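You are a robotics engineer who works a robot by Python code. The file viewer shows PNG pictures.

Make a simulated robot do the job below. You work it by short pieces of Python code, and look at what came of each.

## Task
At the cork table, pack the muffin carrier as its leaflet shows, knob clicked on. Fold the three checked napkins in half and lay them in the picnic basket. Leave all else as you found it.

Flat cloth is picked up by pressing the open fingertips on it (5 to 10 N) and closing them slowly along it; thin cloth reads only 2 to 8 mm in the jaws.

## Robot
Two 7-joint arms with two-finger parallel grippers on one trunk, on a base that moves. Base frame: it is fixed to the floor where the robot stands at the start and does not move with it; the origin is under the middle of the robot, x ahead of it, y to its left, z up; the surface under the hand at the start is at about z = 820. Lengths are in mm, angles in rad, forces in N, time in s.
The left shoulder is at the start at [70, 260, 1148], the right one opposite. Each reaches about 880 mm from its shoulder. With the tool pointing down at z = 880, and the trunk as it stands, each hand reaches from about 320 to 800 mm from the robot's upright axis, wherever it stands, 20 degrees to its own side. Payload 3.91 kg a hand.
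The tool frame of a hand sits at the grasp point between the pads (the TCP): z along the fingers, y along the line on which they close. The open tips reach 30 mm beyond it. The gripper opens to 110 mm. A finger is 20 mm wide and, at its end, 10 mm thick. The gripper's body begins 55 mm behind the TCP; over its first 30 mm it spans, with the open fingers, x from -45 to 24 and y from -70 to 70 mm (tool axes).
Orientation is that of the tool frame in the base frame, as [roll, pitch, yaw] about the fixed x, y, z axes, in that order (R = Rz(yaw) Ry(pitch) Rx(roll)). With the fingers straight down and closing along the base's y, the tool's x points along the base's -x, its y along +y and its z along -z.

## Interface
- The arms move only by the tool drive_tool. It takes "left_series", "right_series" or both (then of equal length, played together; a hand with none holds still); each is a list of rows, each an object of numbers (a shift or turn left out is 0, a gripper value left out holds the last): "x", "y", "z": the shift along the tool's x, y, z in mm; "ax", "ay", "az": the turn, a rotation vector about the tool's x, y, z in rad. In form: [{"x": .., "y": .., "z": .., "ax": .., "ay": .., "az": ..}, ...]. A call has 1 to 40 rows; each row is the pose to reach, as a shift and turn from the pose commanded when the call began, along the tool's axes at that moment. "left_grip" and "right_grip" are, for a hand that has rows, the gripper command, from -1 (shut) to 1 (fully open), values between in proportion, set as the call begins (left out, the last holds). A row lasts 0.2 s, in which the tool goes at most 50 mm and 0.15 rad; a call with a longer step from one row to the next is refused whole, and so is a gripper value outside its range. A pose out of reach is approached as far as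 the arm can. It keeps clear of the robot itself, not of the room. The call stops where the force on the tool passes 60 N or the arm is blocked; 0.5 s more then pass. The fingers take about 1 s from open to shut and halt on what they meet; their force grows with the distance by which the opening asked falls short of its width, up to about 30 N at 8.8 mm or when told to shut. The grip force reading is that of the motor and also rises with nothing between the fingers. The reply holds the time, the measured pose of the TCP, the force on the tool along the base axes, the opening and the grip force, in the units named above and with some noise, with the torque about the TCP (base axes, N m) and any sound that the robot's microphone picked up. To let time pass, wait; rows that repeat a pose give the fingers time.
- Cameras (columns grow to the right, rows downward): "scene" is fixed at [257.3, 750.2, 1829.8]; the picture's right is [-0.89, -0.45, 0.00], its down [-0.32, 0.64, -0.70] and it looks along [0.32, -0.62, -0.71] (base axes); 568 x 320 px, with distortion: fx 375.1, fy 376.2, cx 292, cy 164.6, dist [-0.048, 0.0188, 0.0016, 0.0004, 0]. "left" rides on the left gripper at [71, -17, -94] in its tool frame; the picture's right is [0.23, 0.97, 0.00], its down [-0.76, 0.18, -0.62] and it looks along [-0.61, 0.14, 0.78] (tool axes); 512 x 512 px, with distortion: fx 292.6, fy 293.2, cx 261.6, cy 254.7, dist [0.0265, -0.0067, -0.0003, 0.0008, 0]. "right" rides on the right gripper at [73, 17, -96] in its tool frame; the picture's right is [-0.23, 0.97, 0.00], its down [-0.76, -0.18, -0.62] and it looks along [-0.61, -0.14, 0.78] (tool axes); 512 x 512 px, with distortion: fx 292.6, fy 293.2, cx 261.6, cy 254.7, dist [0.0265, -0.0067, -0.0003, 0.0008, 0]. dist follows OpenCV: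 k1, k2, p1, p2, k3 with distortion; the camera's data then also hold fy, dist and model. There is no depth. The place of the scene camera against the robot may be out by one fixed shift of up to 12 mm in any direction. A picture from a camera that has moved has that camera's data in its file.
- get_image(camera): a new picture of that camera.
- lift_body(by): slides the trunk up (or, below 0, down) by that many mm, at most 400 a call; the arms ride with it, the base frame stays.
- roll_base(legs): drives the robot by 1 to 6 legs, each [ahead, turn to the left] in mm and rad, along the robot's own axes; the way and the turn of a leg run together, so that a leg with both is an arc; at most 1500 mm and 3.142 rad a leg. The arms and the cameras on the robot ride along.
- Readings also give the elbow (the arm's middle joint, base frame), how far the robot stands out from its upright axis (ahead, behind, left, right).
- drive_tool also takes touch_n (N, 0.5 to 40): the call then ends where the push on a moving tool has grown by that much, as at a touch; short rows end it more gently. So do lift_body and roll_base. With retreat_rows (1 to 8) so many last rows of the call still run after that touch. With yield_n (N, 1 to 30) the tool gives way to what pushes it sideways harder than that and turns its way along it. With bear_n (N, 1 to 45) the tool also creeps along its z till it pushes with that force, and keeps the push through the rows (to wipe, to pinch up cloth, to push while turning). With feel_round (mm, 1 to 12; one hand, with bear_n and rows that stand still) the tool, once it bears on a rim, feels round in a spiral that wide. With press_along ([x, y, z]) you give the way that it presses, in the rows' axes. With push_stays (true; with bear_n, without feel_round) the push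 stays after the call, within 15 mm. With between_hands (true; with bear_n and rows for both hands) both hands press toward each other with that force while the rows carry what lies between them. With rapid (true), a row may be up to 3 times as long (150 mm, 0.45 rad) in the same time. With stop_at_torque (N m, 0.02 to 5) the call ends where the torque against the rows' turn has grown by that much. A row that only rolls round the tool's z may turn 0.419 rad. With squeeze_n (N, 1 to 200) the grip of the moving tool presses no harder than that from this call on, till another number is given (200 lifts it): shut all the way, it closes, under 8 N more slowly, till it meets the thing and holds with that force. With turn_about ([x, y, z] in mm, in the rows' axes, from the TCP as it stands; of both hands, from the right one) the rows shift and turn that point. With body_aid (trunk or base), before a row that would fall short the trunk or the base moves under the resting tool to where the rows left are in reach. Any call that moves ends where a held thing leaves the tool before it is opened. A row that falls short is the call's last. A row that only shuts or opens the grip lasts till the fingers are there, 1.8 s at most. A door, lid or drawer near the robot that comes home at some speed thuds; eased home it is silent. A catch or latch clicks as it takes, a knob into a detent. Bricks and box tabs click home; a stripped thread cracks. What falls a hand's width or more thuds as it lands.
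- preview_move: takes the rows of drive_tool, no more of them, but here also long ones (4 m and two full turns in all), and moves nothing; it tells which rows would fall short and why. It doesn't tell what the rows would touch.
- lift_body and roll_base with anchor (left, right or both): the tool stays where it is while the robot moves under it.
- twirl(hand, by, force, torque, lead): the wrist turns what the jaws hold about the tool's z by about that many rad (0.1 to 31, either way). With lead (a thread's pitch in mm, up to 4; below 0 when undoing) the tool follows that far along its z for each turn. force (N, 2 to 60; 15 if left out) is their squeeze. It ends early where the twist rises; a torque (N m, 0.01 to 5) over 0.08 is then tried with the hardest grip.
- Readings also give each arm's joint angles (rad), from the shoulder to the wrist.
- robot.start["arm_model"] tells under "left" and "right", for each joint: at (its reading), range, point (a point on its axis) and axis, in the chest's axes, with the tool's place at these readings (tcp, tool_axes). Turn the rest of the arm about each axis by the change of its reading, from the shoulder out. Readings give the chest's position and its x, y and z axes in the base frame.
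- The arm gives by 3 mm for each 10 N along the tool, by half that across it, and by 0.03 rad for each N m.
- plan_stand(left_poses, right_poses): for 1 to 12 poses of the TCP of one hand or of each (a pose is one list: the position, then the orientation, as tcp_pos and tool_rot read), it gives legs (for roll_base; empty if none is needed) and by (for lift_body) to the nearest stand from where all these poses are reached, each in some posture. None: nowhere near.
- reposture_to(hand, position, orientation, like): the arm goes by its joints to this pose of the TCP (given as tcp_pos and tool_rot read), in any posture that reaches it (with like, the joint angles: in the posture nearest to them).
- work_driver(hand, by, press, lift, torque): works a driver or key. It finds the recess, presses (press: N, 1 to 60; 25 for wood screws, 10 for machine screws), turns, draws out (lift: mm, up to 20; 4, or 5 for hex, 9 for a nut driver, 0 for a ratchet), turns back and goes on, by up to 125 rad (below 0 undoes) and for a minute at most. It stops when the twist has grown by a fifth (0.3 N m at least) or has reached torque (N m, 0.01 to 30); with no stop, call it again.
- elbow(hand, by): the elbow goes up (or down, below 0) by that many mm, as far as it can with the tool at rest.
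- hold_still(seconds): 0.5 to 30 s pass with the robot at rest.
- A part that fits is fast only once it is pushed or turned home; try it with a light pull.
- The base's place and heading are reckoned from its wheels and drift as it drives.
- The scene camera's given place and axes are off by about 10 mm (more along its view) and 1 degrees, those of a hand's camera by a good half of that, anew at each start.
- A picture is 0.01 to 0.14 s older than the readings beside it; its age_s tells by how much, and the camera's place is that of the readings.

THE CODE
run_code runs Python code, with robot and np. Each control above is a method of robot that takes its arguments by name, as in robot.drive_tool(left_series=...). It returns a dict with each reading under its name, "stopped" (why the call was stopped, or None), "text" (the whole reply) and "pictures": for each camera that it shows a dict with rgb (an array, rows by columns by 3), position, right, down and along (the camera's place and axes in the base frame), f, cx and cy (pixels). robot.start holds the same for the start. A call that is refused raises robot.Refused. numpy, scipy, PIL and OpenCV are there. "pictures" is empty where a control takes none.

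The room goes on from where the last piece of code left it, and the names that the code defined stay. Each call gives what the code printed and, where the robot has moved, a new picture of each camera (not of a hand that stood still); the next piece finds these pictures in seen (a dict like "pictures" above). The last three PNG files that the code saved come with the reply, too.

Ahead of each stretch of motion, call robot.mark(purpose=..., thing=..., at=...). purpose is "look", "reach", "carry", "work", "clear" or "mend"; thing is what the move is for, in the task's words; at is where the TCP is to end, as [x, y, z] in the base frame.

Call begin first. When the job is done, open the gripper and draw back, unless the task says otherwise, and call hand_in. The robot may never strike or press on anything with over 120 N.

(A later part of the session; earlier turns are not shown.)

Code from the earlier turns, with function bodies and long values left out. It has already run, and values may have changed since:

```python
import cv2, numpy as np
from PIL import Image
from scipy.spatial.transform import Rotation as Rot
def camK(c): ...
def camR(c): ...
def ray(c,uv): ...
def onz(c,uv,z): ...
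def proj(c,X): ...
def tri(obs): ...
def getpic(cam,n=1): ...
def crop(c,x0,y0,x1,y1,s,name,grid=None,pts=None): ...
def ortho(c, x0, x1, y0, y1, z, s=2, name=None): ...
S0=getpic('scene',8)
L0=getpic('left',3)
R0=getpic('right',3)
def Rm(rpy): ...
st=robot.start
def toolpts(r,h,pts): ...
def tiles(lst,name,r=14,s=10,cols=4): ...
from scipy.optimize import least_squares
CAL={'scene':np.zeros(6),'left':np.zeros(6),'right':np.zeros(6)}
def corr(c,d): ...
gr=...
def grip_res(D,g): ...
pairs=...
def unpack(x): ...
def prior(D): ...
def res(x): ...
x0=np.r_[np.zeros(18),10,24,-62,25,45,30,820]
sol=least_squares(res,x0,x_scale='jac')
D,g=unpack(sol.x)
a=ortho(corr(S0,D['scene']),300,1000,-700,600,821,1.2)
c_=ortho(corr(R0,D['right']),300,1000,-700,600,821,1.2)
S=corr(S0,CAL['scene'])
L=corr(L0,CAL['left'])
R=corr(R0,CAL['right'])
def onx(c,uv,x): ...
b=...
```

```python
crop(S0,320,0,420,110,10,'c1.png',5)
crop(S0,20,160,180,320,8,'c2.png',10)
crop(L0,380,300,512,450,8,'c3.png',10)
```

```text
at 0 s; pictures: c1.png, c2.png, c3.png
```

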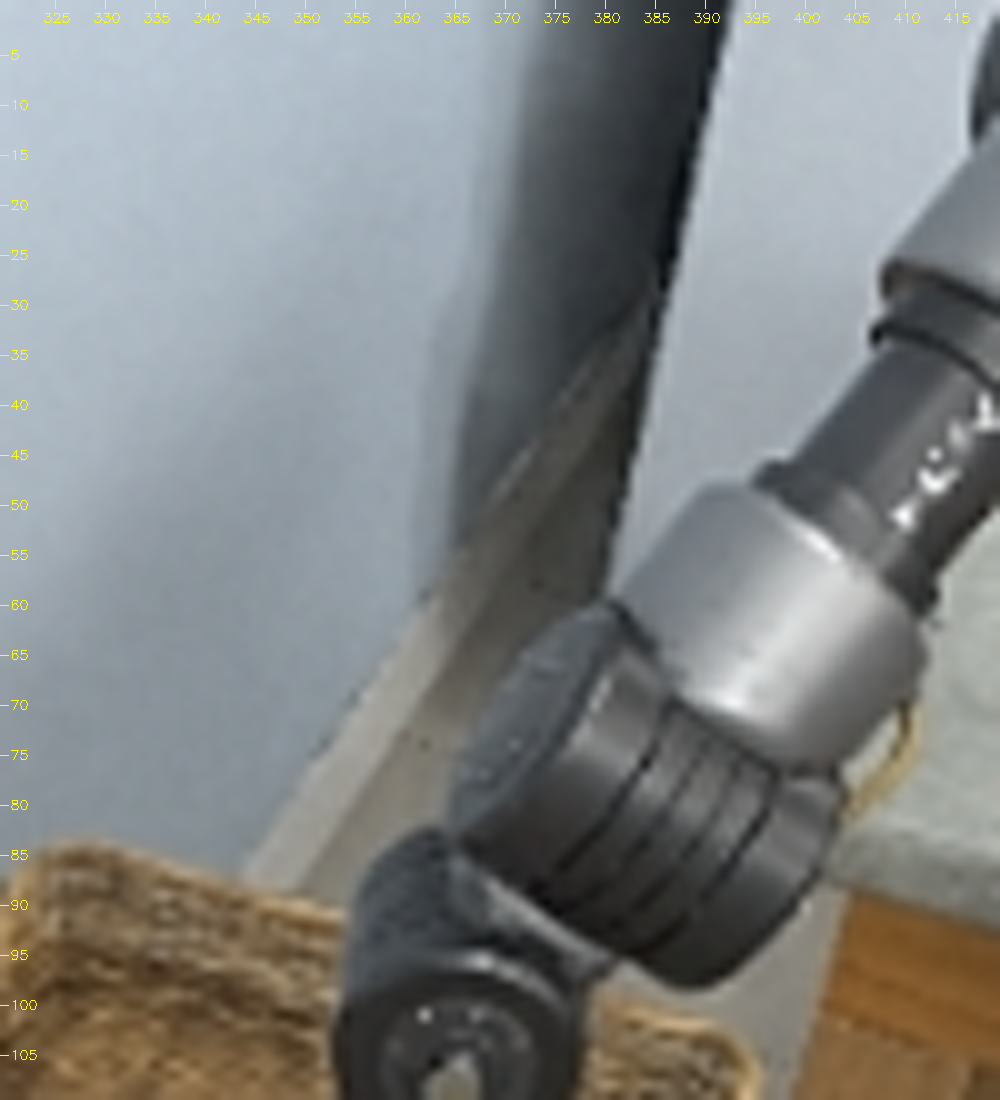

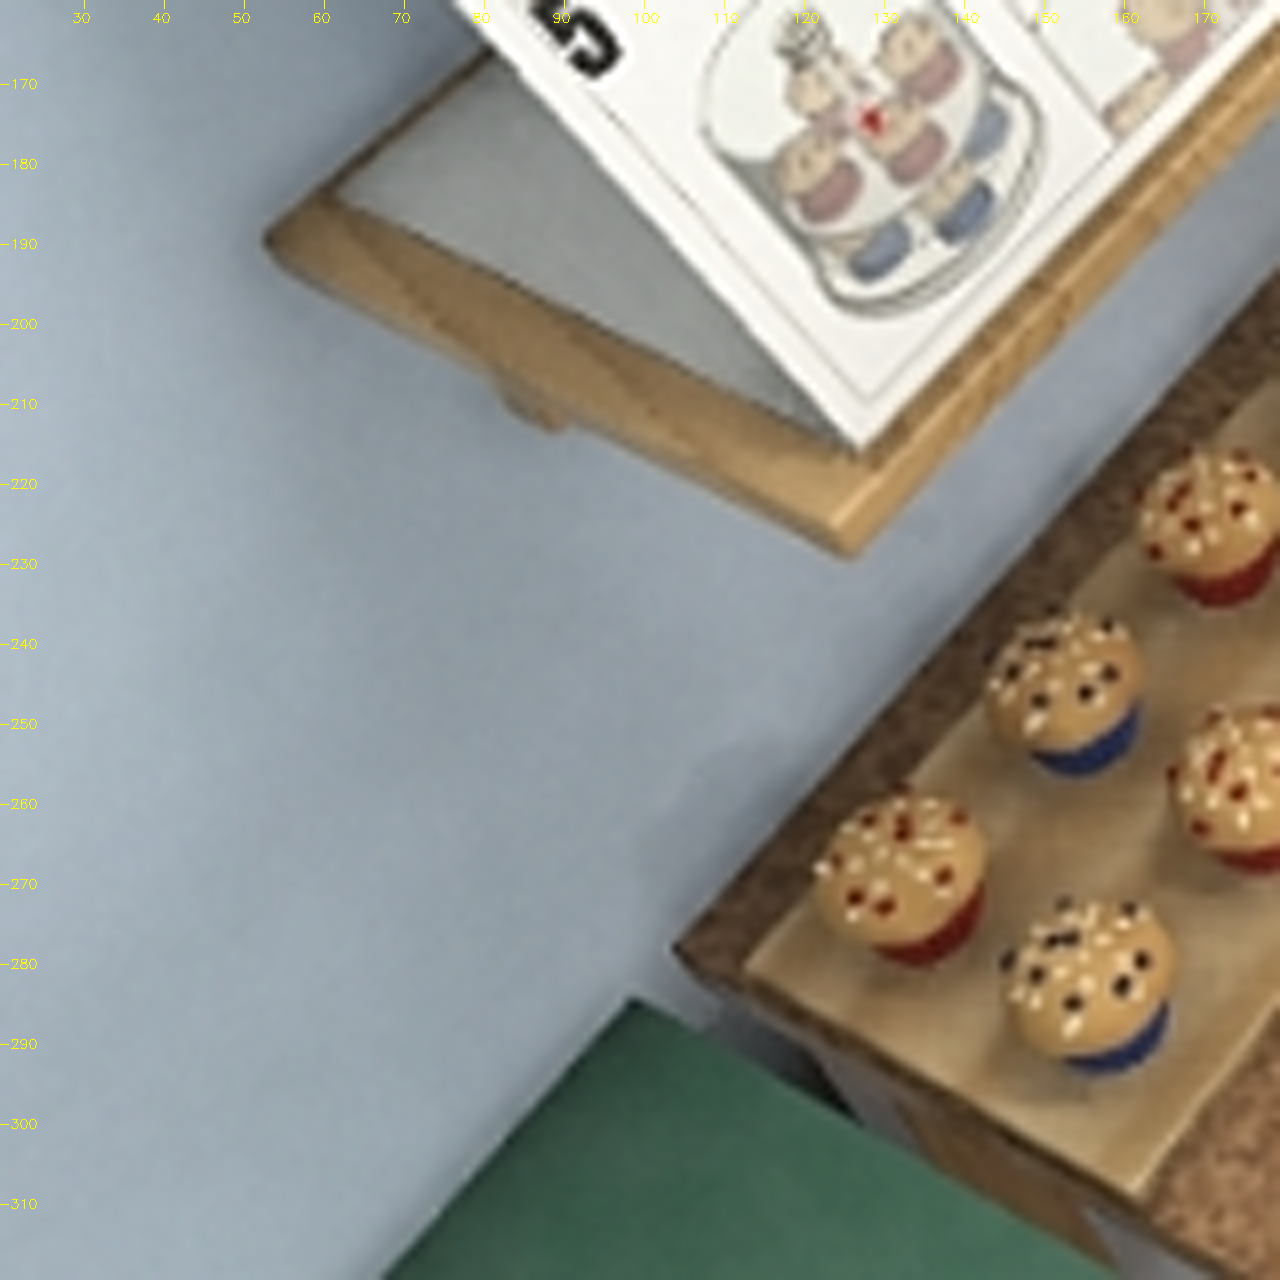

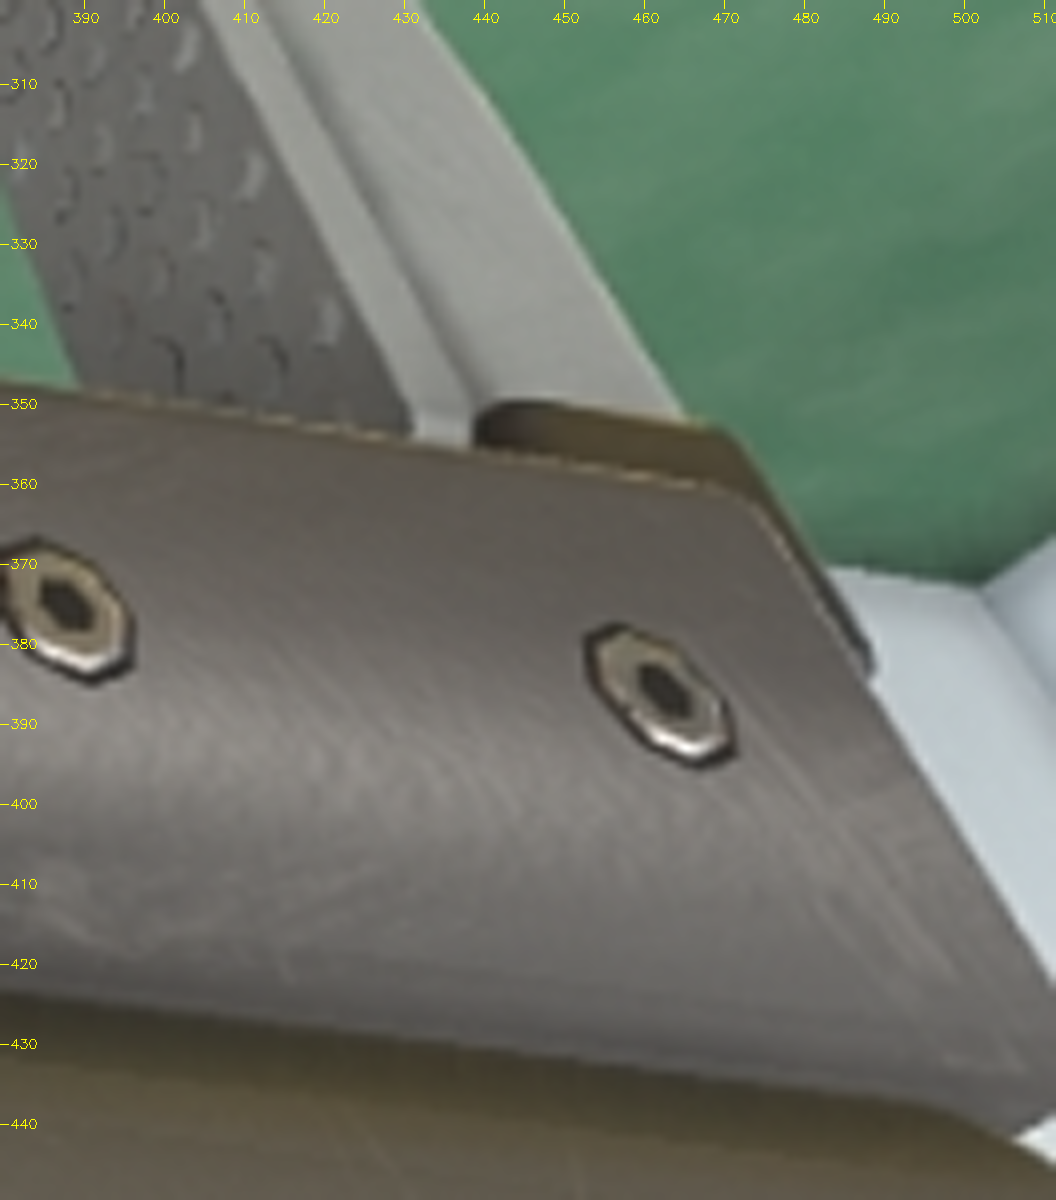

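```python
print('skirting',onz(S,(350,88),0),onz(S,(367,62),0), onz(S,(380,43),0))
for z in (820,780,750): print(z,'green corner',onz(S,(98.5,284),z),onz(S,(68,319),z),onz(L,(502,372.5),z),onz(L,(484,370.3),z))
def circ(c,r,z,n=90):
    t=np.linspace(0,2*np.pi,n,endpoint=False); return np.c_[c[0]+r*np.cos(t),c[1]+r*np.sin(t),np.full(n,z)]
def fitc(P):
    P=np.array(P)[:,:2]; A=np.c_[2*P,np.ones(len(P))]; s=np.linalg.lstsq(A,(P**2).sum(1),rcond=None)[0]
    return s[:2],np.sqrt(s[2]+s[0]**2+s[1]**2)
def zof(c,uv,xy):
    d=ray(c,uv); o=np.array(c['position']); t=((np.array(xy)-o[:2])@d[:2])/(d[:2]@d[:2]); return o+t*d
for z in (950,965,980,995):
    print('dome top',z,fitc([onz(S,p,z) for p in [(264.5,78),(288,65.2),(311.5,78),(289,91.3),(272,68.5),(304,69)]]))
print('dome bottom',fitc([onz(S,p,820) for p in [(266.5,103),(288,115.8),(309,103),(275,113),(302,113)]]))
print('tray',fitc([onz(S,p,824) for p in [(253.2,136),(277,121.3),(299.3,137),(260,147.3),(290,149.5),(260,126)]]))
print('plate',fitc([onz(S,p,835) for p in [(211.3,179),(245,154.5),(232,199),(220,164),(217,192)]]))
print('post tip',zof(S,(238.3,142.8),(797,-4)),'shoulder',zof(S,(240.7,164),(797,-4)))
print('tray hub top',zof(S,(276.5,129.3),(787,-256)))
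print('dome collar top',zof(S,(288.4,73),(840,-487)),zof(S,(288.4,77.3),(840,-487)))
print('ring FL',tri([(S,(225.7,180.7)),(L,(26,265))]))
print('knob',tri([(S,(365,147.3)),(R,(58,182.5))]))
crop(L0,100,240,310,340,7,'c1.png',10)
crop(L0,0,170,100,300,8,'c2.png',10)
```

```text
skirting [  932.186 -1890.6       0.   ] [  929.436 -2362.869     0.   ] [  921.908 -2773.561     0.   ]
820 green corner [959.717 534.57  820.   ] [959.206 646.973 820.   ] [ 957.236 1123.447  820.   ] [ 959.706 1074.53   820.   ]
780 green corner [986.955 526.332 780.   ] [986.424 643.151 780.   ] [1011.069 1196.609  780.   ] [1013.782 1142.89   780.   ]
750 green corner [1007.383  520.154  750.   ] [1006.837  640.284  750.   ] [1051.444 1251.481  750.   ] [1054.338 1194.16   750.   ]
dome top 950 (array([ 846.937, -478.834]), np.float64(98.45151406664363))
dome top 965 (array([ 837.132, -458.177]), np.float64(96.7887928435302))
dome top 980 (array([ 827.328, -437.521]), np.float64(95.12607162042495))
dome top 995 (array([ 817.523, -416.864]), np.float64(93.4633503973163))
dome bottom (array([ 846.471, -480.808]), np.float64(94.95829165512313))
tray (array([ 787.525, -254.548]), np.float64(92.64127287622392))
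plate (array([793.367,   1.291]), np.float64(108.68537145029804))
post tip [798.314  -3.065 992.211] shoulder [798.144  -3.186 891.549]
tray hub top [ 787.708 -255.631  859.194]
dome collar top [ 847.673 -483.367  970.119] [ 847.385 -483.506  949.074]
ring FL (array([834.623,  46.972, 836.165]), [array([ 0., -0.]), array([ 0.1, -0. ])])
knob (array([ 439.655, -315.6  ,  858.855]), [array([0.2, 0.2]), array([0. , 1.1])])
at 0 s; pictures: c1.png, c2.png
```

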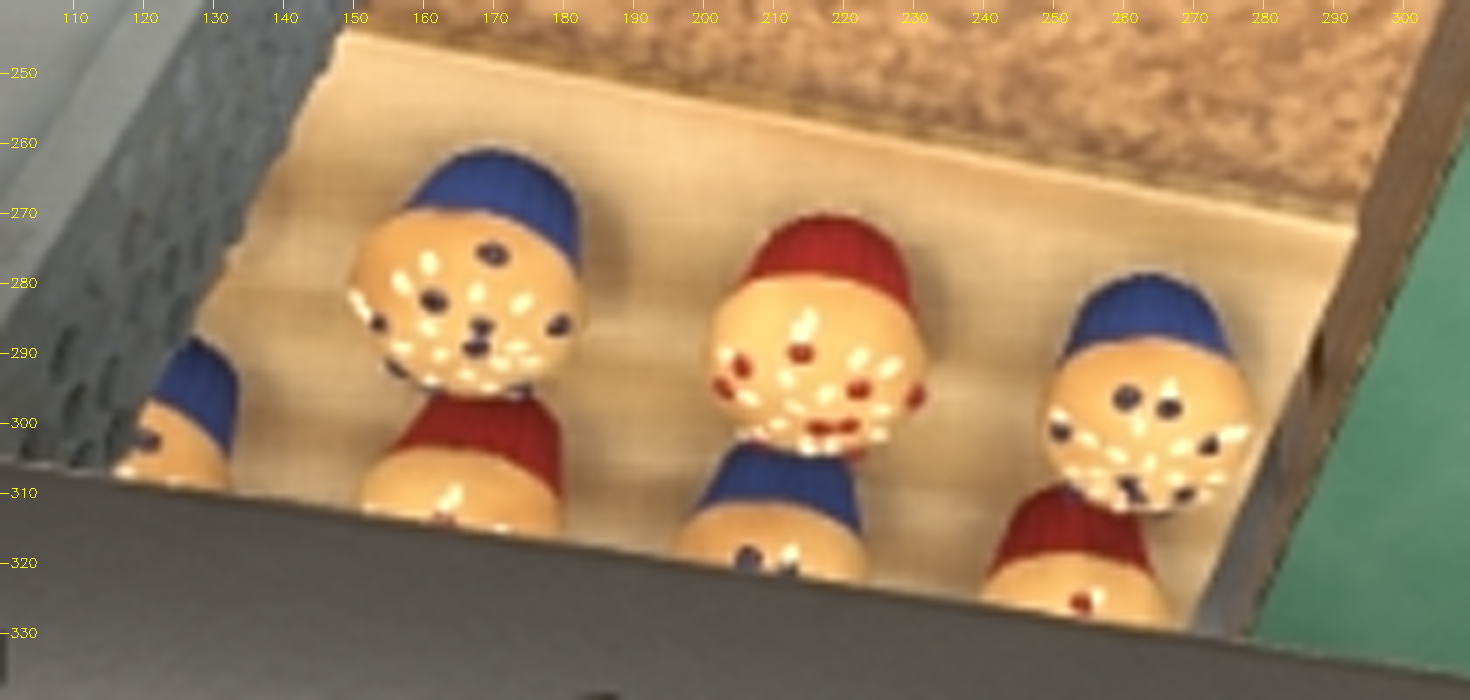

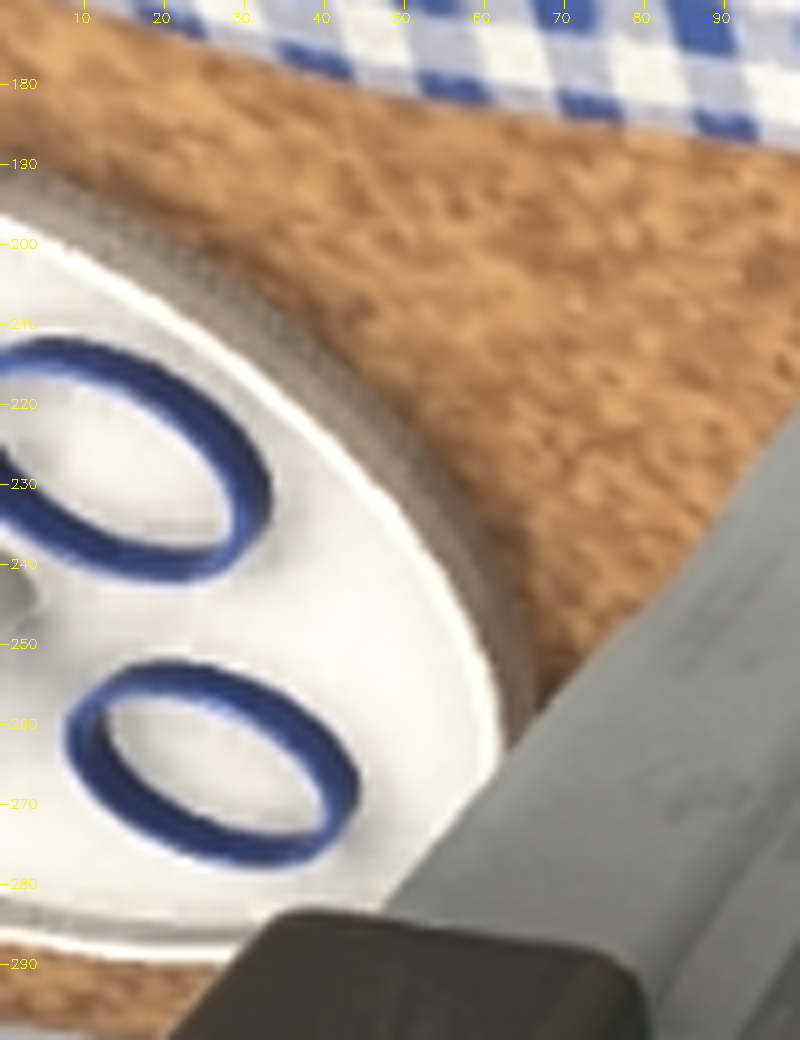

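```python
AM=st['arm_model']
def rotm(a,t):
    K=np.array([[0,-a[2],a[1]],[a[2],0,-a[0]],[-a[1],a[0],0]]); return np.eye(3)+np.sin(t)*K+(1-np.cos(t))*K@K
MOD={h:dict(at=np.array(AM[h]['at']),rng=np.array(AM[h]['range']),P=np.array(AM[h]['point']),A=np.array(AM[h]['axis'])/np.linalg.norm(AM[h]['axis'],axis=1)[:,None],tcp=np.array(AM[h]['tcp']),Rt=np.array(AM[h]['tool_axes']).T) for h in AM if h in('left','right')}
def fk(h,q,chest):
    m=MOD[h]; Rr=chest[1].copy(); t=np.array(chest[0],float); Ps=[];As=[]
    for i in range(7):
        Ps.append(Rr@m['P'][i]+t); As.append(Rr@m['A'][i])
        Ri=rotm(m['A'][i],q[i]-m['at'][i]); t=t+Rr@(m['P'][i]-Ri@m['P'][i]); Rr=Rr@Ri
    return Rr@m['tcp']+t,Rr@m['Rt'],np.array(Ps),np.array(As)
def chest_of(r): return (np.array(r['chest position'],float),np.array(r['chest axes'],float).T)
def ik(h,p,Rt,q0,chest,it=60,qn=None,kn=0.0):
    q=np.array(q0,float); rng=MOD[h]['rng']
    for k in range(it):
        t,Rr,Ps,As=fk(h,q,chest)
        e=np.r_[(p-t)/300,Rot.from_matrix(Rt@Rr.T).as_rotvec()]
        if np.abs(e).max()<3e-4 and (kn==0 or k>25): break
        J=np.vstack([np.cross(As,t-Ps).T/300,As.T])
        w=np.ones(7)
        for _ in range(3):
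            Jw=J*w; Ji=Jw.T@np.linalg.inv(Jw@Jw.T+1e-3*np.eye(6)); dq=w*(Ji@e)
            if kn and k<25: dq+=w*((np.eye(7)-Ji@Jw)@(kn*(qn-q)))
            bad=((q+dq<rng[:,0]+.03)&(dq<0))|((q+dq>rng[:,1]-.03)&(dq>0))
            if not (bad&(w>0)).any(): break
            w[bad]=0
        s=np.abs(dq).max(); q=np.clip(q+dq*(min(1,.3/s) if s>0 else 1),rng[:,0]+.02,rng[:,1]-.02)
    t,Rr,_,_=fk(h,q,chest)
    return q,np.linalg.norm(p-t),np.linalg.norm(Rot.from_matrix(Rt@Rr.T).as_rotvec())
def TR(tilt,head,roll=0):
    # tool leaning: points down and toward heading 'head' (deg) by 'tilt' deg from vertical; camera underneath/behind
    R0_=np.diag([-1.,1,-1])
    return Rot.from_euler('z',head,degrees=True).as_matrix()@Rot.from_euler('y',-tilt,degrees=True).as_matrix()@R0_@Rot.from_euler('z',roll,degrees=True).as_matrix()
def armspheres(h,q,chest):
    t,Rr,Ps,As=fk(h,q,chest); out=[]
    for a,b,r in [(Ps[1],Ps[3],58),(Ps[3],Ps[4],48),(Ps[4],Ps[5],42),(Ps[5],Ps[6],42)]:
        for s in np.linspace(0,1,7): out.append(np.r_[a+(b-a)*s,r])
    for i,l,r in [(3,30,58),(4,25,48),(5,18,42)]:
        for s in(-1,1): out.append(np.r_[Ps[i]+s*l*As[i],r])
    return np.array(out)
o=cv2.resize(S0['rgb'],None,fx=3,fy=3,interpolation=cv2.INTER_CUBIC)
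for h in('left','right'):
    q=st[h+'_joint angles']; print(fk(h,q,chest_of(st))[0])
    for s in armspheres(h,q,chest_of(st)):
        uv=proj(S,s[:3]); d=(s[:3]-S['position'])@S['along']
        cv2.circle(o,(int(uv[0]*3+1),int(uv[1]*3+1)),int(3*375*s[3]/d),(0,255,0),1)
Image.fromarray(o).save('c1.png')
print(TR(40,0),TR(40,-90))
```

```text
[ 492.468  398.261 1127.069]
[ 437.755 -131.757 1018.694]
[[-0.766  0.     0.643]
 [ 0.     1.     0.   ]
 [-0.643  0.    -0.766]] [[-0.     1.     0.   ]
 [ 0.766  0.    -0.643]
 [-0.643  0.    -0.766]]
at 0 s; pictures: c1.png
```

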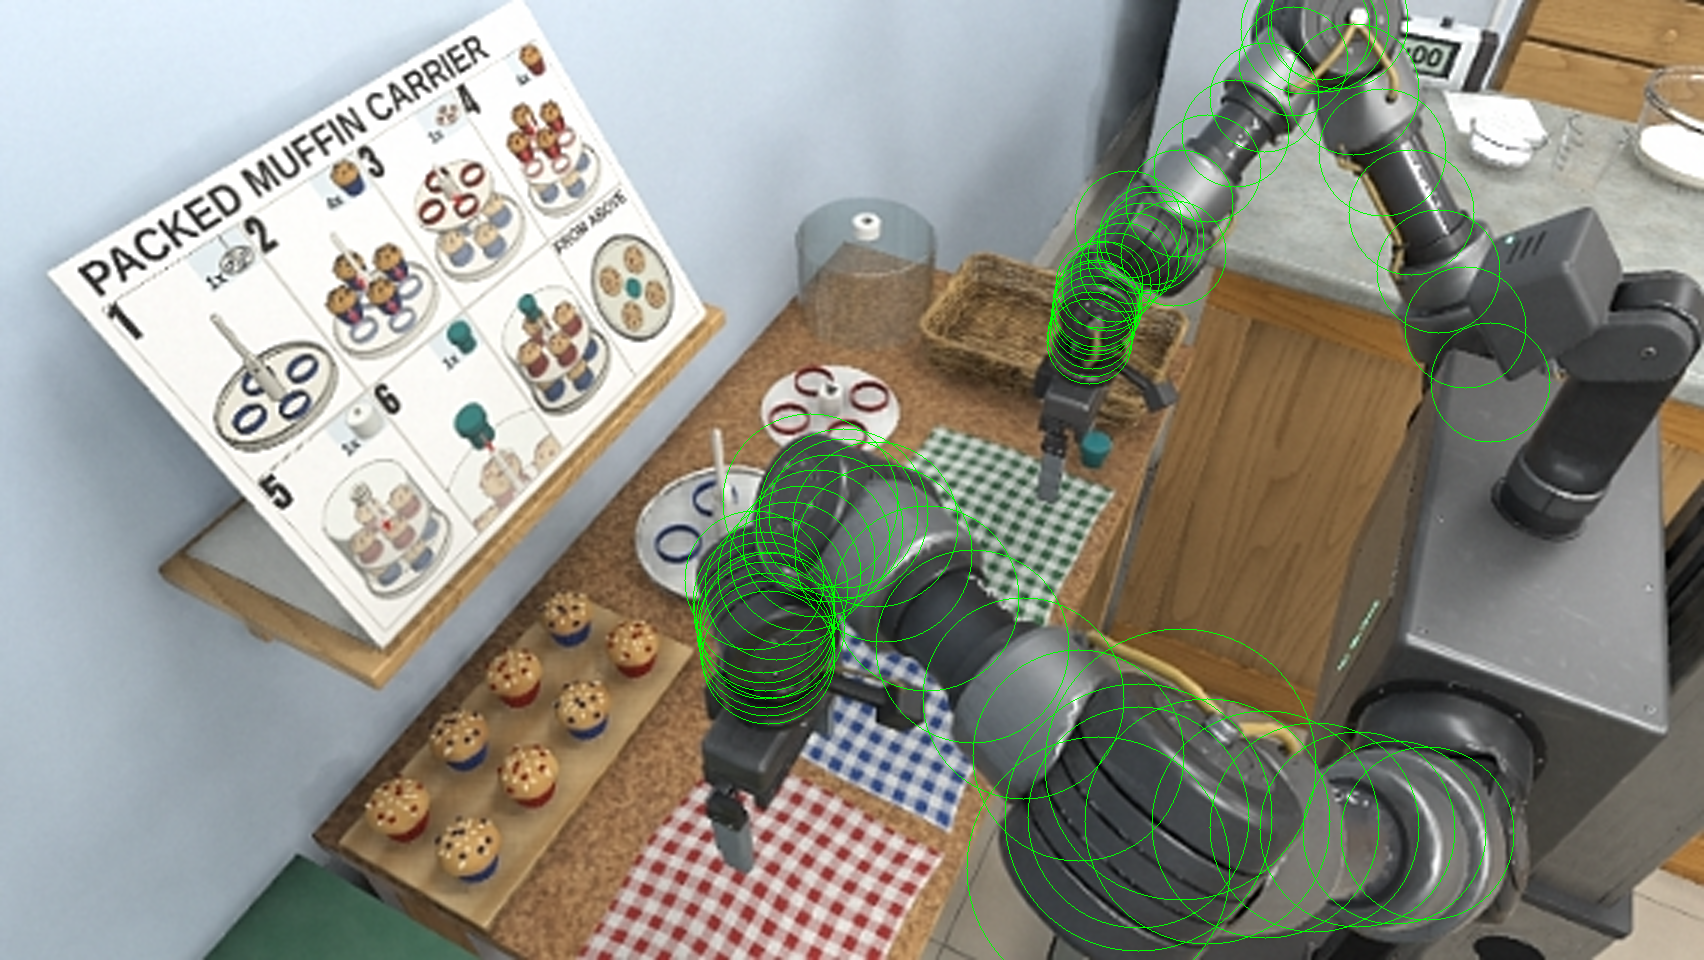

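```python
def boxd(P,lo,hi):
    d=np.maximum(np.maximum(np.array(lo)-P,P-np.array(hi)),0); return np.linalg.norm(d,axis=-1)
def shelf_clear(sp,off=np.zeros(3)):
    P=sp[:,:3]+off
    d=np.minimum.reduce([boxd(P,(748,30,1178),(960,492,1198)),boxd(P,(820,435,1110),(960,470,1180)),boxd(P,(820,55,1110),(960,90,1180)),960-P[:,0]])
    # leaflet plane
    a=np.array([762,1196.]);b=np.array([950,1440.]); u=(b-a)/np.linalg.norm(b-a); s=np.clip((P[:,[0,2]]-a)@u,0,np.linalg.norm(b-a))
    dl=np.sqrt(((P[:,[0,2]]-a-s[:,None]*u)**2).sum(1)+np.maximum(np.maximum(45-P[:,1],P[:,1]-475),0)**2)
    return (np.minimum(d,dl)-sp[:,3]).min()
def fam(h,p,Rt,chest,n=40,seed=0):
    rs=np.random.RandomState(seed); rng=MOD[h]['rng']; out=[]
    for i in range(n):
        q,e,er=ik(h,np.array(p,float),Rt,rng[:,0]+(rng[:,1]-rng[:,0])*rs.uniform(.1,.9,7),chest,it=50)
        if e<1 and er<.01:
            out.append((q,shelf_clear(armspheres(h,q,chest)),np.minimum(q-rng[:,0],rng[:,1]-q).min(),fk(h,q,chest)[2][3]))
    return out
keys=[('left','B1',(785,466,868),30,0),('left','R3',(873,466,868),30,10),('left','R4',(873,288,868),30,0),('left','FLlo',(836,50,870),30,-80),('left','FLhi',(836,50,955),30,-80),('left','NRhi',(750,-40,955),30,0),
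      ('right','B4',(873,195,868),30,45),('right','FRhi',(836,-44,955),30,80),('right','dome',(847,-483,980),30,0),('right','domeup',(795,-10,1170),35,60),('right','knob',(440,-316,870),30,-45)]
import time
t0=time.time()
for bx,bz in [(220,1148),(220,1060)]:
    print('---',bx,bz)
    for h,nm,p,ti,he in keys:
        F=fam(h,p,TR(ti,he),(np.array([bx,0,bz]),np.eye(3)),n=14)
        if not F: print(nm,'none');continue
        print(nm,len(F),'clear',np.round(sorted([f[1] for f in F]))[[0,len(F)//2,-1]],'best margin',np.round(max(f[2] for f in F),2))
print(time.time()-t0)
def ony(c,uv,y):
    d=ray(c,uv); o=np.array(c['position'],float); return o+d*(y-o[1])/d[1]
for z in (1200,1230,1260): print(z,onz(S,(469,213),z),onz(S,(555,243),z),onz(S,(486,122),z))
print(Rm(st['left_tool_rot']).T@(onx(L,(63,302),st['left_tcp_pos'][0]-23)-st['left_tcp_pos']),Rm(st['left_tool_rot']).T@(onx(L,(471,361),st['left_tcp_pos'][0]-23)-st['left_tcp_pos']))
for uv in [(128,194),(122,212),(106,214),(88,236),(47,283)]: print(Rm(st['left_tool_rot']).T@(onx(L,uv,st['left_tcp_pos'][0]-10)-st['left_tcp_pos']))
```

```text
--- 220 1148
B1 2 clear [ 53. 100. 100.] best margin 0.28
R3 4 clear [34. 37. 40.] best margin 0.3
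R4 4 clear [ 98. 101. 103.] best margin 0.24
FLlo 2 clear [ 8. 23. 23.] best margin 0.62
FLhi 2 clear [-48. -48. -48.] best margin 0.56
NRhi none
B4 none
FRhi 2 clear [86. 93. 93.] best margin 0.56
dome none
domeup 1 clear [92. 92. 92.] best margin 0.27
knob none
--- 220 1060
B1 1 clear [55. 55. 55.] best margin 0.24
R3 2 clear [35. 41. 41.] best margin 0.11
R4 none
FLlo 2 clear [22. 26. 26.] best margin 0.55
FLhi 2 clear [-48. -48. -48.] best margin 0.48
NRhi none
B4 none
FRhi 2 clear [91. 94. 94.] best margin 0.49
dome none
domeup none
knob none
4.862971782684326
1200 [ 116.069  146.277 1200.   ] [ -55.726  145.303 1200.   ] [ 113.058 -194.537 1200.   ]
1230 [ 123.136  174.388 1230.   ] [ -40.583  173.46  1230.   ] [ 120.267 -150.404 1230.   ]
1260 [ 130.203  202.499 1260.   ] [ -25.44   201.617 1260.   ] [ 127.476 -106.272 1260.   ]
[ 23.303 -54.181 -54.257] [ 22.699  53.781 -53.372]
[ 10.37  -66.159  19.078]
[ 10.355 -63.412   4.419]
[ 10.382 -68.246   0.932]
[ 10.382 -68.24  -14.309]
[ 10.385 -68.794 -38.447]
at 0 s; pictures: none, as the robot has not moved
```

```python
def fkb(h,Q,chest):
    m=MOD[h]; n=len(Q); Rr=np.tile(chest[1],(n,1,1)); t=np.tile(np.array(chest[0],float),(n,1)); Ps=np.zeros((n,7,3));As=np.zeros((n,7,3))
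    for i in range(7):
        Ps[:,i]=Rr@m['P'][i]+t; As[:,i]=Rr@m['A'][i]
        a=m['A'][i];K=np.array([[0,-a[2],a[1]],[a[2],0,-a[0]],[-a[1],a[0],0]]); th=(Q[:,i]-m['at'][i])[:,None,None]
        Ri=np.eye(3)+np.sin(th)*K+(1-np.cos(th))*(K@K)
        t=t+np.einsum('nij,nj->ni',Rr,m['P'][i]-Ri@m['P'][i]); Rr=Rr@Ri
    return Rr@m['tcp']+t,Rr@m['Rt'],Ps,As
def ikb(h,p,Rt,Q,chest,it=70):
    rng=MOD[h]['rng']; Q=Q.copy()
    for k in range(it):
        t,Rr,Ps,As=fkb(h,Q,chest)
        e=np.c_[(p-t)/300,Rot.from_matrix(Rt@Rr.transpose(0,2,1)).as_rotvec()]
        J=np.concatenate([np.cross(As,t[:,None]-Ps)/300,As],2).transpose(0,2,1)
        w=np.ones_like(Q)
        for _ in range(2):
            Jw=J*w[:,None]; lam=(1e-4+.05*(e**2).sum(1))[:,None,None]
            dq=np.einsum('nji,nj->ni',Jw,np.linalg.solve(Jw@Jw.transpose(0,2,1)+lam*np.eye(6),e[...,None])[...,0])
            w[((Q+dq<rng[:,0]+.02)&(dq<0))|((Q+dq>rng[:,1]-.02)&(dq>0))]=0
        s=np.abs(dq).max(1,keepdims=True)+1e-9; Q=np.clip(Q+dq*np.minimum(1,.4/s),rng[:,0]+.02,rng[:,1]-.02)
    t,Rr,Ps,As=fkb(h,Q,chest)
    return Q,np.linalg.norm(p-t,axis=1),np.linalg.norm(Rot.from_matrix(Rt@Rr.transpose(0,2,1)).as_rotvec(),axis=1)
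def fam(h,p,Rt,chest,n=200,seed=0):
    rs=np.random.RandomState(seed); rng=MOD[h]['rng']
    Q,e,er=ikb(h,np.array(p,float),Rt,rng[:,0]+(rng[:,1]-rng[:,0])*rs.uniform(.05,.95,(n,7)),chest)
    return [(q,shelf_clear(armspheres(h,q,chest)),np.minimum(q-rng[:,0],rng[:,1]-q).min(),fk(h,q,chest)[2][3]) for q in Q[(e<1)&(er<.01)]]
print(onx(S,(82.5,208.5),960),onz(S,(89,213.5),onx(S,(82.5,208.5),960)[2]))
keys=[('left','B1',(785,466,868),35,0),('left','B3',(873,380,868),35,-35),('left','R3',(873,466,868),45,0),('left','FLlo',(836,50,870),35,-80),('left','FLhi',(836,50,955),45,-80),('left','NRhi',(750,-40,955),35,-10),
      ('right','B4',(873,195,868),40,45),('right','R2',(785,195,868),40,45),('right','FRhi',(836,-44,955),40,80),('right','dome',(847,-483,980),35,0),('right','domeup',(795,-10,1170),35,60),('right','knob',(440,-316,870),30,0)]
for bx,bz in [(200,1148),(200,1060)]:
    print('---',bx,bz)
    for h,nm,p,ti,he in keys:
        F=fam(h,p,TR(ti,he),(np.array([bx,0,bz]),np.eye(3)))
        if not F: print(nm,'none');continue
        F.sort(key=lambda f:-f[2])
        print(nm,len(F),'clear',np.round(sorted([f[1] for f in F]))[[0,len(F)//2,-1]],'best',np.round(F[0][2],2),np.round(F[0][0],2),F[0][3].round(),round(F[0][1]))
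```

```text
[ 960.     459.705 1089.022] [ 933.89   463.625 1089.022]
--- 200 1148
B1 148 clear [ 44.  86. 125.] best 0.67 [ 1.64  1.17 -1.89  1.79 -0.79 -0.37  2.08] [ 446.  596. 1150.] 78
B3 143 clear [-19.  26.  52.] best 0.72 [ 1.55  0.9  -1.77  1.38 -0.75  0.1   1.48] [ 528.  538. 1136.] 22
R3 137 clear [20. 75. 93.] best 0.83 [ 1.37  1.06 -1.58  1.54 -0.63 -0.4   1.85] [ 479.  574. 1105.] 76
FLlo 102 clear [-6. 28. 50.] best 0.72 [ 1.59  0.34 -1.84  1.32 -0.73  0.3   1.28] [ 637.  358. 1146.] 21
FLhi 95 clear [-44. -23. -17.] best 0.79 [ 1.67  0.45 -1.78  1.44 -0.65  0.36  1.35] [ 623.  397. 1176.] -20
NRhi 18 clear [78. 81. 81.] best 0.14 [ 2.21 -0.26 -2.31  1.81 -0.74 -0.17 -2.86] [ 570.  141. 1347.] 81
B4 107 clear [ 3. 32. 50.] best 0.1 [ 1.36 -0.3  -1.39  0.68 -0.82 -0.35  1.5 ] [ 615. -118. 1080.] 11
R2 105 clear [53. 89. 97.] best 0.23 [ 1.33 -0.18 -1.46  1.21 -0.94 -0.59  1.86] [ 628. -164. 1066.] 54
FRhi 91 clear [84. 94. 97.] best 0.71 [ 1.73  0.39 -1.86  1.41 -0.67  0.38  1.4 ] [ 628. -375. 1198.] 97
dome 142 clear [148. 148. 148.] best 0.54 [ 1.97  1.03 -2.03  1.56 -0.93 -0.1   2.1 ] [ 478. -570. 1221.] 148
domeup 54 clear [92. 92. 92.] best 0.66 [ 2.25  0.28 -1.9   1.54 -0.79  0.45  2.08] [ 566. -336. 1373.] 92
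knob none
--- 200 1060
B1 102 clear [54. 75. 78.] best 0.51 [ 1.97  1.16 -2.03  1.84 -0.96 -0.25  2.2 ] [ 439.  595. 1117.] 75
B3 112 clear [-4. 22. 31.] best 0.63 [ 1.8   0.91 -1.89  1.44 -0.83  0.18  1.59] [ 522.  540. 1109.] 23
R3 160 clear [23. 75. 93.] best 0.71 [ 1.74  1.06 -1.84  1.6  -0.76 -0.31  2.02] [ 479.  576. 1088.] 75
FLlo 83 clear [13. 35. 39.] best 0.67 [ 1.78  0.35 -1.9   1.39 -0.74  0.4   1.41] [ 629.  362. 1127.] 32
FLhi 92 clear [-30. -18. -13.] best 0.75 [ 1.86  0.44 -1.82  1.45 -0.66  0.48  1.48] [ 613.  395. 1153.] -17
NRhi 21 clear [80. 82. 82.] best 0.15 [ 2.46 -0.25 -2.34  1.82 -0.61  0.05 -2.85] [ 513.  143. 1327.] 80
B4 101 clear [ 2. 21. 40.] best 0.11 [ 1.59 -0.29 -1.55  0.77 -0.92 -0.18  1.79] [ 623. -121. 1068.] 2
R2 96 clear [50. 55. 74.] best 0.22 [ 1.58 -0.18 -1.52  1.27 -1.04 -0.41  2.11] [ 636. -160. 1066.] 56
FRhi 93 clear [88. 95. 97.] best 0.73 [ 1.89  0.38 -1.84  1.41 -0.74  0.49  1.48] [ 616. -373. 1166.] 97
dome 101 clear [148. 148. 148.] best 0.43 [ 2.2   0.97 -2.11  1.52 -1.04  0.04  2.13] [ 471. -557. 1186.] 148
domeup 51 clear [92. 92. 92.] best 0.59 [ 2.38  0.21 -1.91  1.34 -0.86  0.67  2.02] [ 538. -312. 1324.] 92
knob none
at 0 s; pictures: none, as the robot has not moved
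```

```python
def shelf_clear(sp,off=np.zeros(3)):
    P=sp[:,:3]+off
    d=np.minimum.reduce([boxd(P,(748,30,1178),(960,492,1198)),boxd(P,(925,440,1085),(960,470,1180)),boxd(P,(925,55,1085),(960,85,1180)),
                         boxd(P,(800,440,1155),(960,470,1180)),boxd(P,(800,55,1155),(960,85,1180)),960-P[:,0]])
    a=np.array([762,1196.]);b=np.array([950,1440.]); u=(b-a)/np.linalg.norm(b-a); s=np.clip((P[:,[0,2]]-a)@u,0,np.linalg.norm(b-a))
    dl=np.sqrt(((P[:,[0,2]]-a-s[:,None]*u)**2).sum(1)+np.maximum(np.maximum(45-P[:,1],P[:,1]-475),0)**2)
    return (np.minimum(d,dl)-sp[:,3]).min()
def TT(t,h): return TR(t,h,180)
print('chest bottom',zof(S,(437,243),(120,165)))
keys=[('left','B1',(785,466,868),40,0),('left','B3',(873,380,868),40,-35),('left','R3',(873,466,868),40,0),('left','FLlo',(836,50,870),40,-80),('left','FLhi',(836,55,950),50,-75),('left','NRlo',(750,-40,870),40,-10),('left','NRhi',(750,-40,955),40,-10),
      ('right','B4',(873,195,868),45,45),('right','R2',(785,195,868),45,45),('right','FRhi',(836,-44,955),45,80),('right','dome',(847,-483,980),40,0),('right','domeup',(795,-10,1170),40,60),('right','knob',(440,-316,870),35,90),('right','knob',(440,-316,870),35,135),('right','knob',(440,-316,870),35,45)]
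for bx,hd,bz in [(200,0,1100),(200,.12,1100),(200,.12,1020)]:
    print('---',bx,hd,bz)
    ch=(np.array([bx,bx*hd/2,bz]),rotm([0,0,1],hd))
    for h,nm,p,ti,he in keys:
        F=fam(h,p,TT(ti,he),ch,n=120)
        if not F: print(nm,'none');continue
        F.sort(key=lambda f:-f[2])
        print(nm,len(F),'clear',np.round(sorted([f[1] for f in F]))[[0,len(F)//2,-1]],'best',np.round(F[0][2],2),np.round(F[0][0],2),F[0][3].round(),round(F[0][1]))
```

```text
chest bottom [ 145.906  159.66  1079.696]
--- 200 0 1100
B1 97 clear [ 46. 103. 139.] best 0.63 [ 1.77  1.21 -1.93  1.88 -0.8  -0.39 -1.03] [ 428.  605. 1121.] 98
B3 75 clear [17. 55. 96.] best 0.76 [ 1.64  0.96 -1.8   1.46 -0.71  0.11 -1.62] [ 511.  553. 1109.] 55
R3 98 clear [ 25.  64. 104.] best 0.7 [ 1.69  1.02 -1.86  1.53 -0.76 -0.26 -1.12] [ 494.  566. 1117.] 56
FLlo 41 clear [ 8. 46. 51.] best 0.76 [ 1.63  0.4  -1.79  1.39 -0.71  0.33 -1.83] [ 630.  380. 1116.] 42
FLhi 45 clear [-24.   1.   6.] best 0.85 [ 1.69  0.52 -1.72  1.53 -0.62  0.3  -1.68] [ 611.  422. 1137.] 6
NRlo 42 clear [ 50. 148. 155.] best 0.28 [ 1.86 -0.12 -1.98  1.79 -1.18 -0.5   0.17] [ 630.  187. 1194.] 51
NRhi 22 clear [54. 89. 96.] best 0.3 [ 2.08 -0.1  -1.96  1.83 -1.15 -0.3   0.19] [ 601.  193. 1273.] 84
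B4 39 clear [46. 62. 99.] best 0.18 [ 1.43 -0.22 -1.43  0.88 -0.8  -0.37 -1.5 ] [ 629. -147. 1052.] 59
R2 38 clear [ 67.  90. 130.] best 0.27 [ 1.41 -0.14 -1.46  1.33 -0.93 -0.6  -1.19] [ 636. -179. 1044.] 79
FRhi 42 clear [91. 97. 99.] best 0.78 [ 1.75  0.44 -1.76  1.44 -0.69  0.41 -1.73] [ 621. -393. 1159.] 99
dome 88 clear [158. 158. 158.] best 0.52 [ 2.06  1.06 -2.02  1.62 -0.94 -0.13 -1.03] [ 461. -577. 1187.] 158
domeup 34 clear [96. 96. 96.] best 0.64 [ 2.32  0.3  -1.92  1.53 -0.71  0.49 -1.03] [ 548. -345. 1344.] 96
knob none
knob 12 clear [271. 372. 374.] best 0.03 [-0.65  2.35  0.01  2.48 -0.41  0.44 -2.77] [ 455. -530. 1292.] 371
knob none
--- 200 0.12 1100
B1 97 clear [ 60. 104. 141.] best 0.66 [ 1.69  1.   -1.85  1.79 -0.81 -0.39 -1.01] [ 429.  606. 1120.] 97
B3 86 clear [ 15.  55. 102.] best 0.74 [ 1.64  0.74 -1.82  1.34 -0.68  0.15 -1.6 ] [ 509.  545. 1113.] 55
R3 89 clear [ 29.  64. 104.] best 0.68 [ 1.68  0.79 -1.88  1.42 -0.74 -0.23 -1.1 ] [ 493.  560. 1123.] 55
FLlo 31 clear [41. 45. 50.] best 0.58 [ 1.6   0.18 -1.74  1.18 -0.78  0.39 -1.92] [ 609.  360. 1106.] 47
FLhi 38 clear [-2.  0.  7.] best 0.71 [ 1.65  0.3  -1.64  1.35 -0.69  0.35 -1.76] [ 595.  406. 1126.] 5
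NRlo 40 clear [ 82. 148. 155.] best 0.21 [ 0.8  -0.19 -1.1   1.7   0.52 -1.78 -2.77] [520. 213. 854.] 154
NRhi 36 clear [75. 92. 97.] best 0.2 [ 1.95 -0.21 -1.77  1.64 -1.27 -0.35 -0.  ] [ 590.  213. 1228.] 82
B4 40 clear [ 38.  60. 104.] best 0.41 [ 1.43  0.01 -1.45  1.16 -0.85 -0.46 -1.35] [ 670. -166. 1051.] 55
R2 39 clear [ 59.  77. 130.] best 0.45 [ 1.44  0.05 -1.5   1.52 -0.98 -0.65 -1.03] [ 673. -179. 1053.] 73
FRhi 45 clear [89. 98. 99.] best 0.75 [ 1.76  0.66 -1.75  1.6  -0.72  0.34 -1.71] [ 637. -406. 1155.] 99
dome 72 clear [158. 158. 158.] best 0.56 [-0.59  2.    0.46  1.72 -0.75 -0.06 -0.97] [ 458. -559. 1227.] 158
domeup 31 clear [96. 96. 96.] best 0.6 [ 2.37  0.48 -1.95  1.68 -0.77  0.43 -1.  ] [ 568. -357. 1342.] 96
knob none
knob none
knob none
--- 200 0.12 1020
B1 79 clear [ 66.  96. 136.] best 0.56 [ 1.98  0.97 -1.99  1.82 -0.9  -0.25 -0.9 ] [ 423.  600. 1102.] 96
B3 77 clear [24. 56. 95.] best 0.7 [ 1.82  0.73 -1.87  1.37 -0.76  0.23 -1.52] [ 503.  543. 1085.] 55
R3 101 clear [ 30.  62. 105.] best 0.6 [ 1.86  0.78 -1.91  1.43 -0.87 -0.14 -1.04] [ 487.  556. 1092.] 54
FLlo 33 clear [45. 50. 53.] best 0.58 [ 1.73  0.18 -1.7   1.2  -0.85  0.47 -1.85] [ 604.  361. 1077.] 51
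FLhi 39 clear [-2.  5. 13.] best 0.7 [ 1.81  0.3  -1.68  1.34 -0.69  0.45 -1.64] [ 587.  402. 1106.] 5
NRlo 36 clear [ 98. 123. 155.] best 0.19 [ 1.94 -0.21 -1.77  1.64 -1.26 -0.36 -0.  ] [ 591.  213. 1144.] 100
NRhi 26 clear [ 87.  97. 100.] best 0.21 [ 2.15 -0.19 -1.76  1.62 -1.22 -0.15 -0.02] [ 558.  215. 1215.] 96
B4 41 clear [ 42.  54. 102.] best 0.4 [ 1.64  0.   -1.54  1.19 -0.92 -0.32 -1.15] [ 672. -163. 1048.] 46
R2 30 clear [65. 68. 73.] best 0.43 [ 1.68  0.03 -1.57  1.56 -1.03 -0.47 -0.81] [ 672. -174. 1063.] 65
FRhi 53 clear [92. 99. 99.] best 0.66 [ 1.9   0.64 -1.71  1.57 -0.81  0.45 -1.64] [ 628. -402. 1120.] 99
dome 71 clear [158. 158. 158.] best 0.52 [-0.48  2.05  0.55  1.65 -0.93  0.06 -0.97] [ 450. -551. 1175.] 158
domeup 39 clear [96. 96. 96.] best 0.52 [ 2.45  0.42 -1.89  1.46 -0.91  0.62 -1.08] [ 550. -336. 1289.] 96
knob none
knob none
knob none
at 0 s; pictures: none, as the robot has not moved
```

```python
keys=[('left','FR45',(832,-44,870),45,45),('left','FR60',(832,-44,870),45,60),('left','FR75',(834,-44,870),40,75),('left','FLhi',(836,55,945),60,-75),('left','NRlo',(750,-40,870),40,-10),('left','NRlo',(750,-40,870),40,10),
      ('right','B4',(873,195,868),45,45),('right','B2',(785,283,868),45,45),('right','B2',(785,283,868),45,35),('right','R2',(785,195,868),45,45),('right','knob',(440,-316,870),35,90),('right','knob',(440,-316,870),35,135)]
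for bx,hd,bz in [(210,-.1,1148),(210,.05,1148),(210,.12,1148),(210,.05,1280)]:
    print('---',bx,hd,bz)
    ch=(np.array([bx,bx*hd/2,bz]),rotm([0,0,1],hd))
    for h,nm,p,ti,he in keys:
        F=fam(h,p,TT(ti,he),ch,n=150)
        if not F: print(nm,'none');continue
        F.sort(key=lambda f:-f[2])
        print(nm,len(F),'clear',np.round(sorted([f[1] for f in F]))[[0,len(F)//2,-1]],'best',np.round(F[0][2],2),np.round(F[0][0],2),F[0][3].round(),round(F[0][1]))
```

```text
--- 210 -0.1 1148
FR45 none
FR60 none
FR75 none
FLhi 49 clear [ 6. 41. 45.] best 0.83 [ 1.31  0.76 -1.37  1.69 -0.61  0.16 -1.88] [ 614.  452. 1079.] 44
NRlo 54 clear [  9. 148. 154.] best 0.31 [ 1.85 -0.09 -2.18  1.92 -1.12 -0.6   0.36] [ 663.  147. 1235.] 19
NRlo 11 clear [27. 36. 60.] best 0.16 [ 1.85 -0.24 -2.19  1.78 -1.31 -0.4   0.75] [ 644.   91. 1232.] 34
B4 none
B2 none
B2 none
R2 48 clear [ 70.  96. 128.] best 0.12 [ 1.26 -0.28 -1.44  1.16 -0.8  -0.63 -1.45] [ 605. -177. 1044.] 91
knob none
knob 37 clear [206. 365. 369.] best 0.11 [-0.95  2.46  0.2   2.4  -0.35  0.34 -2.77] [ 488. -536. 1296.] 364
--- 210 0.05 1148
FR45 53 clear [136. 152. 154.] best 0.05 [ 1.02 -0.36 -1.13  0.97 -0.03 -1.9  -1.43] [575. 126. 979.] 154
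FR60 none
FR75 none
FLhi 47 clear [16. 39. 45.] best 0.91 [ 1.44  0.5  -1.57  1.51 -0.51  0.25 -1.86] [ 602.  441. 1102.] 45
NRlo 49 clear [ 49. 148. 156.] best 0.28 [ 0.63 -0.1  -0.91  1.79 -0.1  -1.72 -2.32] [506. 218. 857.] 149
NRlo 49 clear [ 65. 161. 163.] best 0.11 [ 0.78 -0.11 -1.1   1.68 -0.03 -1.89 -1.91] [542. 211. 893.] 161
B4 51 clear [ 40.  61. 107.] best 0.29 [ 1.34 -0.11 -1.47  1.02 -0.74 -0.46 -1.49] [ 652. -160. 1064.] 59
B2 49 clear [ 69.  93. 130.] best 0.1 [ 1.23 -0.3  -1.36  1.06 -0.79 -0.72 -1.48] [ 620.  -95. 1037.] 92
B2 52 clear [ 77. 100. 133.] best 0.06 [ 1.16 -0.35 -1.26  1.03 -0.78 -0.95 -1.47] [ 605.  -79. 1018.] 102
R2 50 clear [ 58.  88. 134.] best 0.35 [ 1.29 -0.05 -1.46  1.41 -0.87 -0.71 -1.25] [ 652. -184. 1046.] 83
knob none
knob 20 clear [332. 364. 364.] best 0.04 [-0.81  2.42 -0.22  2.47 -0.17  0.28 -2.91] [ 528. -495. 1318.] 356
--- 210 0.12 1148
FR45 none
FR60 none
FR75 none
FLhi 47 clear [24. 38. 45.] best 0.78 [ 1.47  0.38 -1.62  1.42 -0.48  0.29 -1.85] [ 593.  433. 1109.] 45
NRlo 74 clear [ 68. 148. 163.] best 0.25 [ 0.72 -0.15 -1.14  1.69  0.48 -1.69 -2.7 ] [510. 225. 878.] 153
NRlo 40 clear [141. 161. 165.] best 0.16 [ 0.79 -0.2  -1.11  1.59 -0.09 -1.84 -1.89] [527. 209. 900.] 161
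B4 53 clear [ 27.  60. 106.] best 0.42 [ 1.33  0.02 -1.46  1.17 -0.76 -0.52 -1.42] [ 674. -169. 1062.] 57
B2 48 clear [ 55.  92. 133.] best 0.22 [ 1.26 -0.18 -1.39  1.19 -0.84 -0.75 -1.34] [ 647.  -97. 1041.] 86
B2 51 clear [ 67.  97. 138.] best 0.16 [ 1.19 -0.24 -1.3   1.15 -0.88 -0.95 -1.29] [ 632.  -79. 1023.] 94
R2 72 clear [ 48. 117. 142.] best 0.46 [ 1.3   0.06 -1.46  1.52 -0.91 -0.74 -1.16] [ 673. -184. 1049.] 78
knob none
knob 6 clear [349. 359. 359.] best 0.02 [-0.72  2.32 -0.36  2.49 -0.21  0.26 -2.98] [ 530. -497. 1317.] 353
--- 210 0.05 1280
FR45 none
FR60 none
FR75 none
FLhi 56 clear [-18.  31.  51.] best 0.84 [ 1.21  0.43 -1.59  1.31 -0.41  0.28 -2.08] [ 592.  416. 1152.] 34
NRlo 80 clear [ 56. 148. 165.] best 0.44 [ 0.73  0.04 -1.2   1.54 -0.54 -1.36 -1.58] [ 528.  266. 1005.] 139
NRlo 79 clear [ 74. 162. 178.] best 0.35 [ 0.73 -0.05 -1.31  1.45 -0.04 -1.59 -1.69] [ 525.  232. 1004.] 161
B4 56 clear [40. 66. 94.] best 0.2 [ 1.07 -0.2  -1.41  0.71 -0.46 -0.4  -1.9 ] [ 609. -131. 1109.] 65
B2 51 clear [ 85. 103. 125.] best 0.06 [ 0.97 -0.34 -1.4   0.8  -0.39 -0.63 -1.92] [ 573.  -82. 1087.] 104
B2 52 clear [115. 119. 125.] best 0.02 [ 0.92 -0.38 -1.37  0.78 -0.29 -0.79 -1.9 ] [ 559.  -70. 1079.] 120
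R2 76 clear [ 54. 113. 142.] best 0.35 [ 0.97 -0.06 -1.45  1.2  -0.47 -0.72 -1.77] [ 603. -184. 1072.] 100
knob 52 clear [265. 457. 457.] best 0.21 [-0.57  1.1   0.11  2.31 -1.15 -0.09 -2.67] [ 245. -593. 1122.] 457
knob 8 clear [210. 232. 233.] best 0.12 [ 1.37 -0.04  2.18  2.2   1.33  0.07 -2.88] [ 661. -243. 1187.] 215
at 0 s; pictures: none, as the robot has not moved
```

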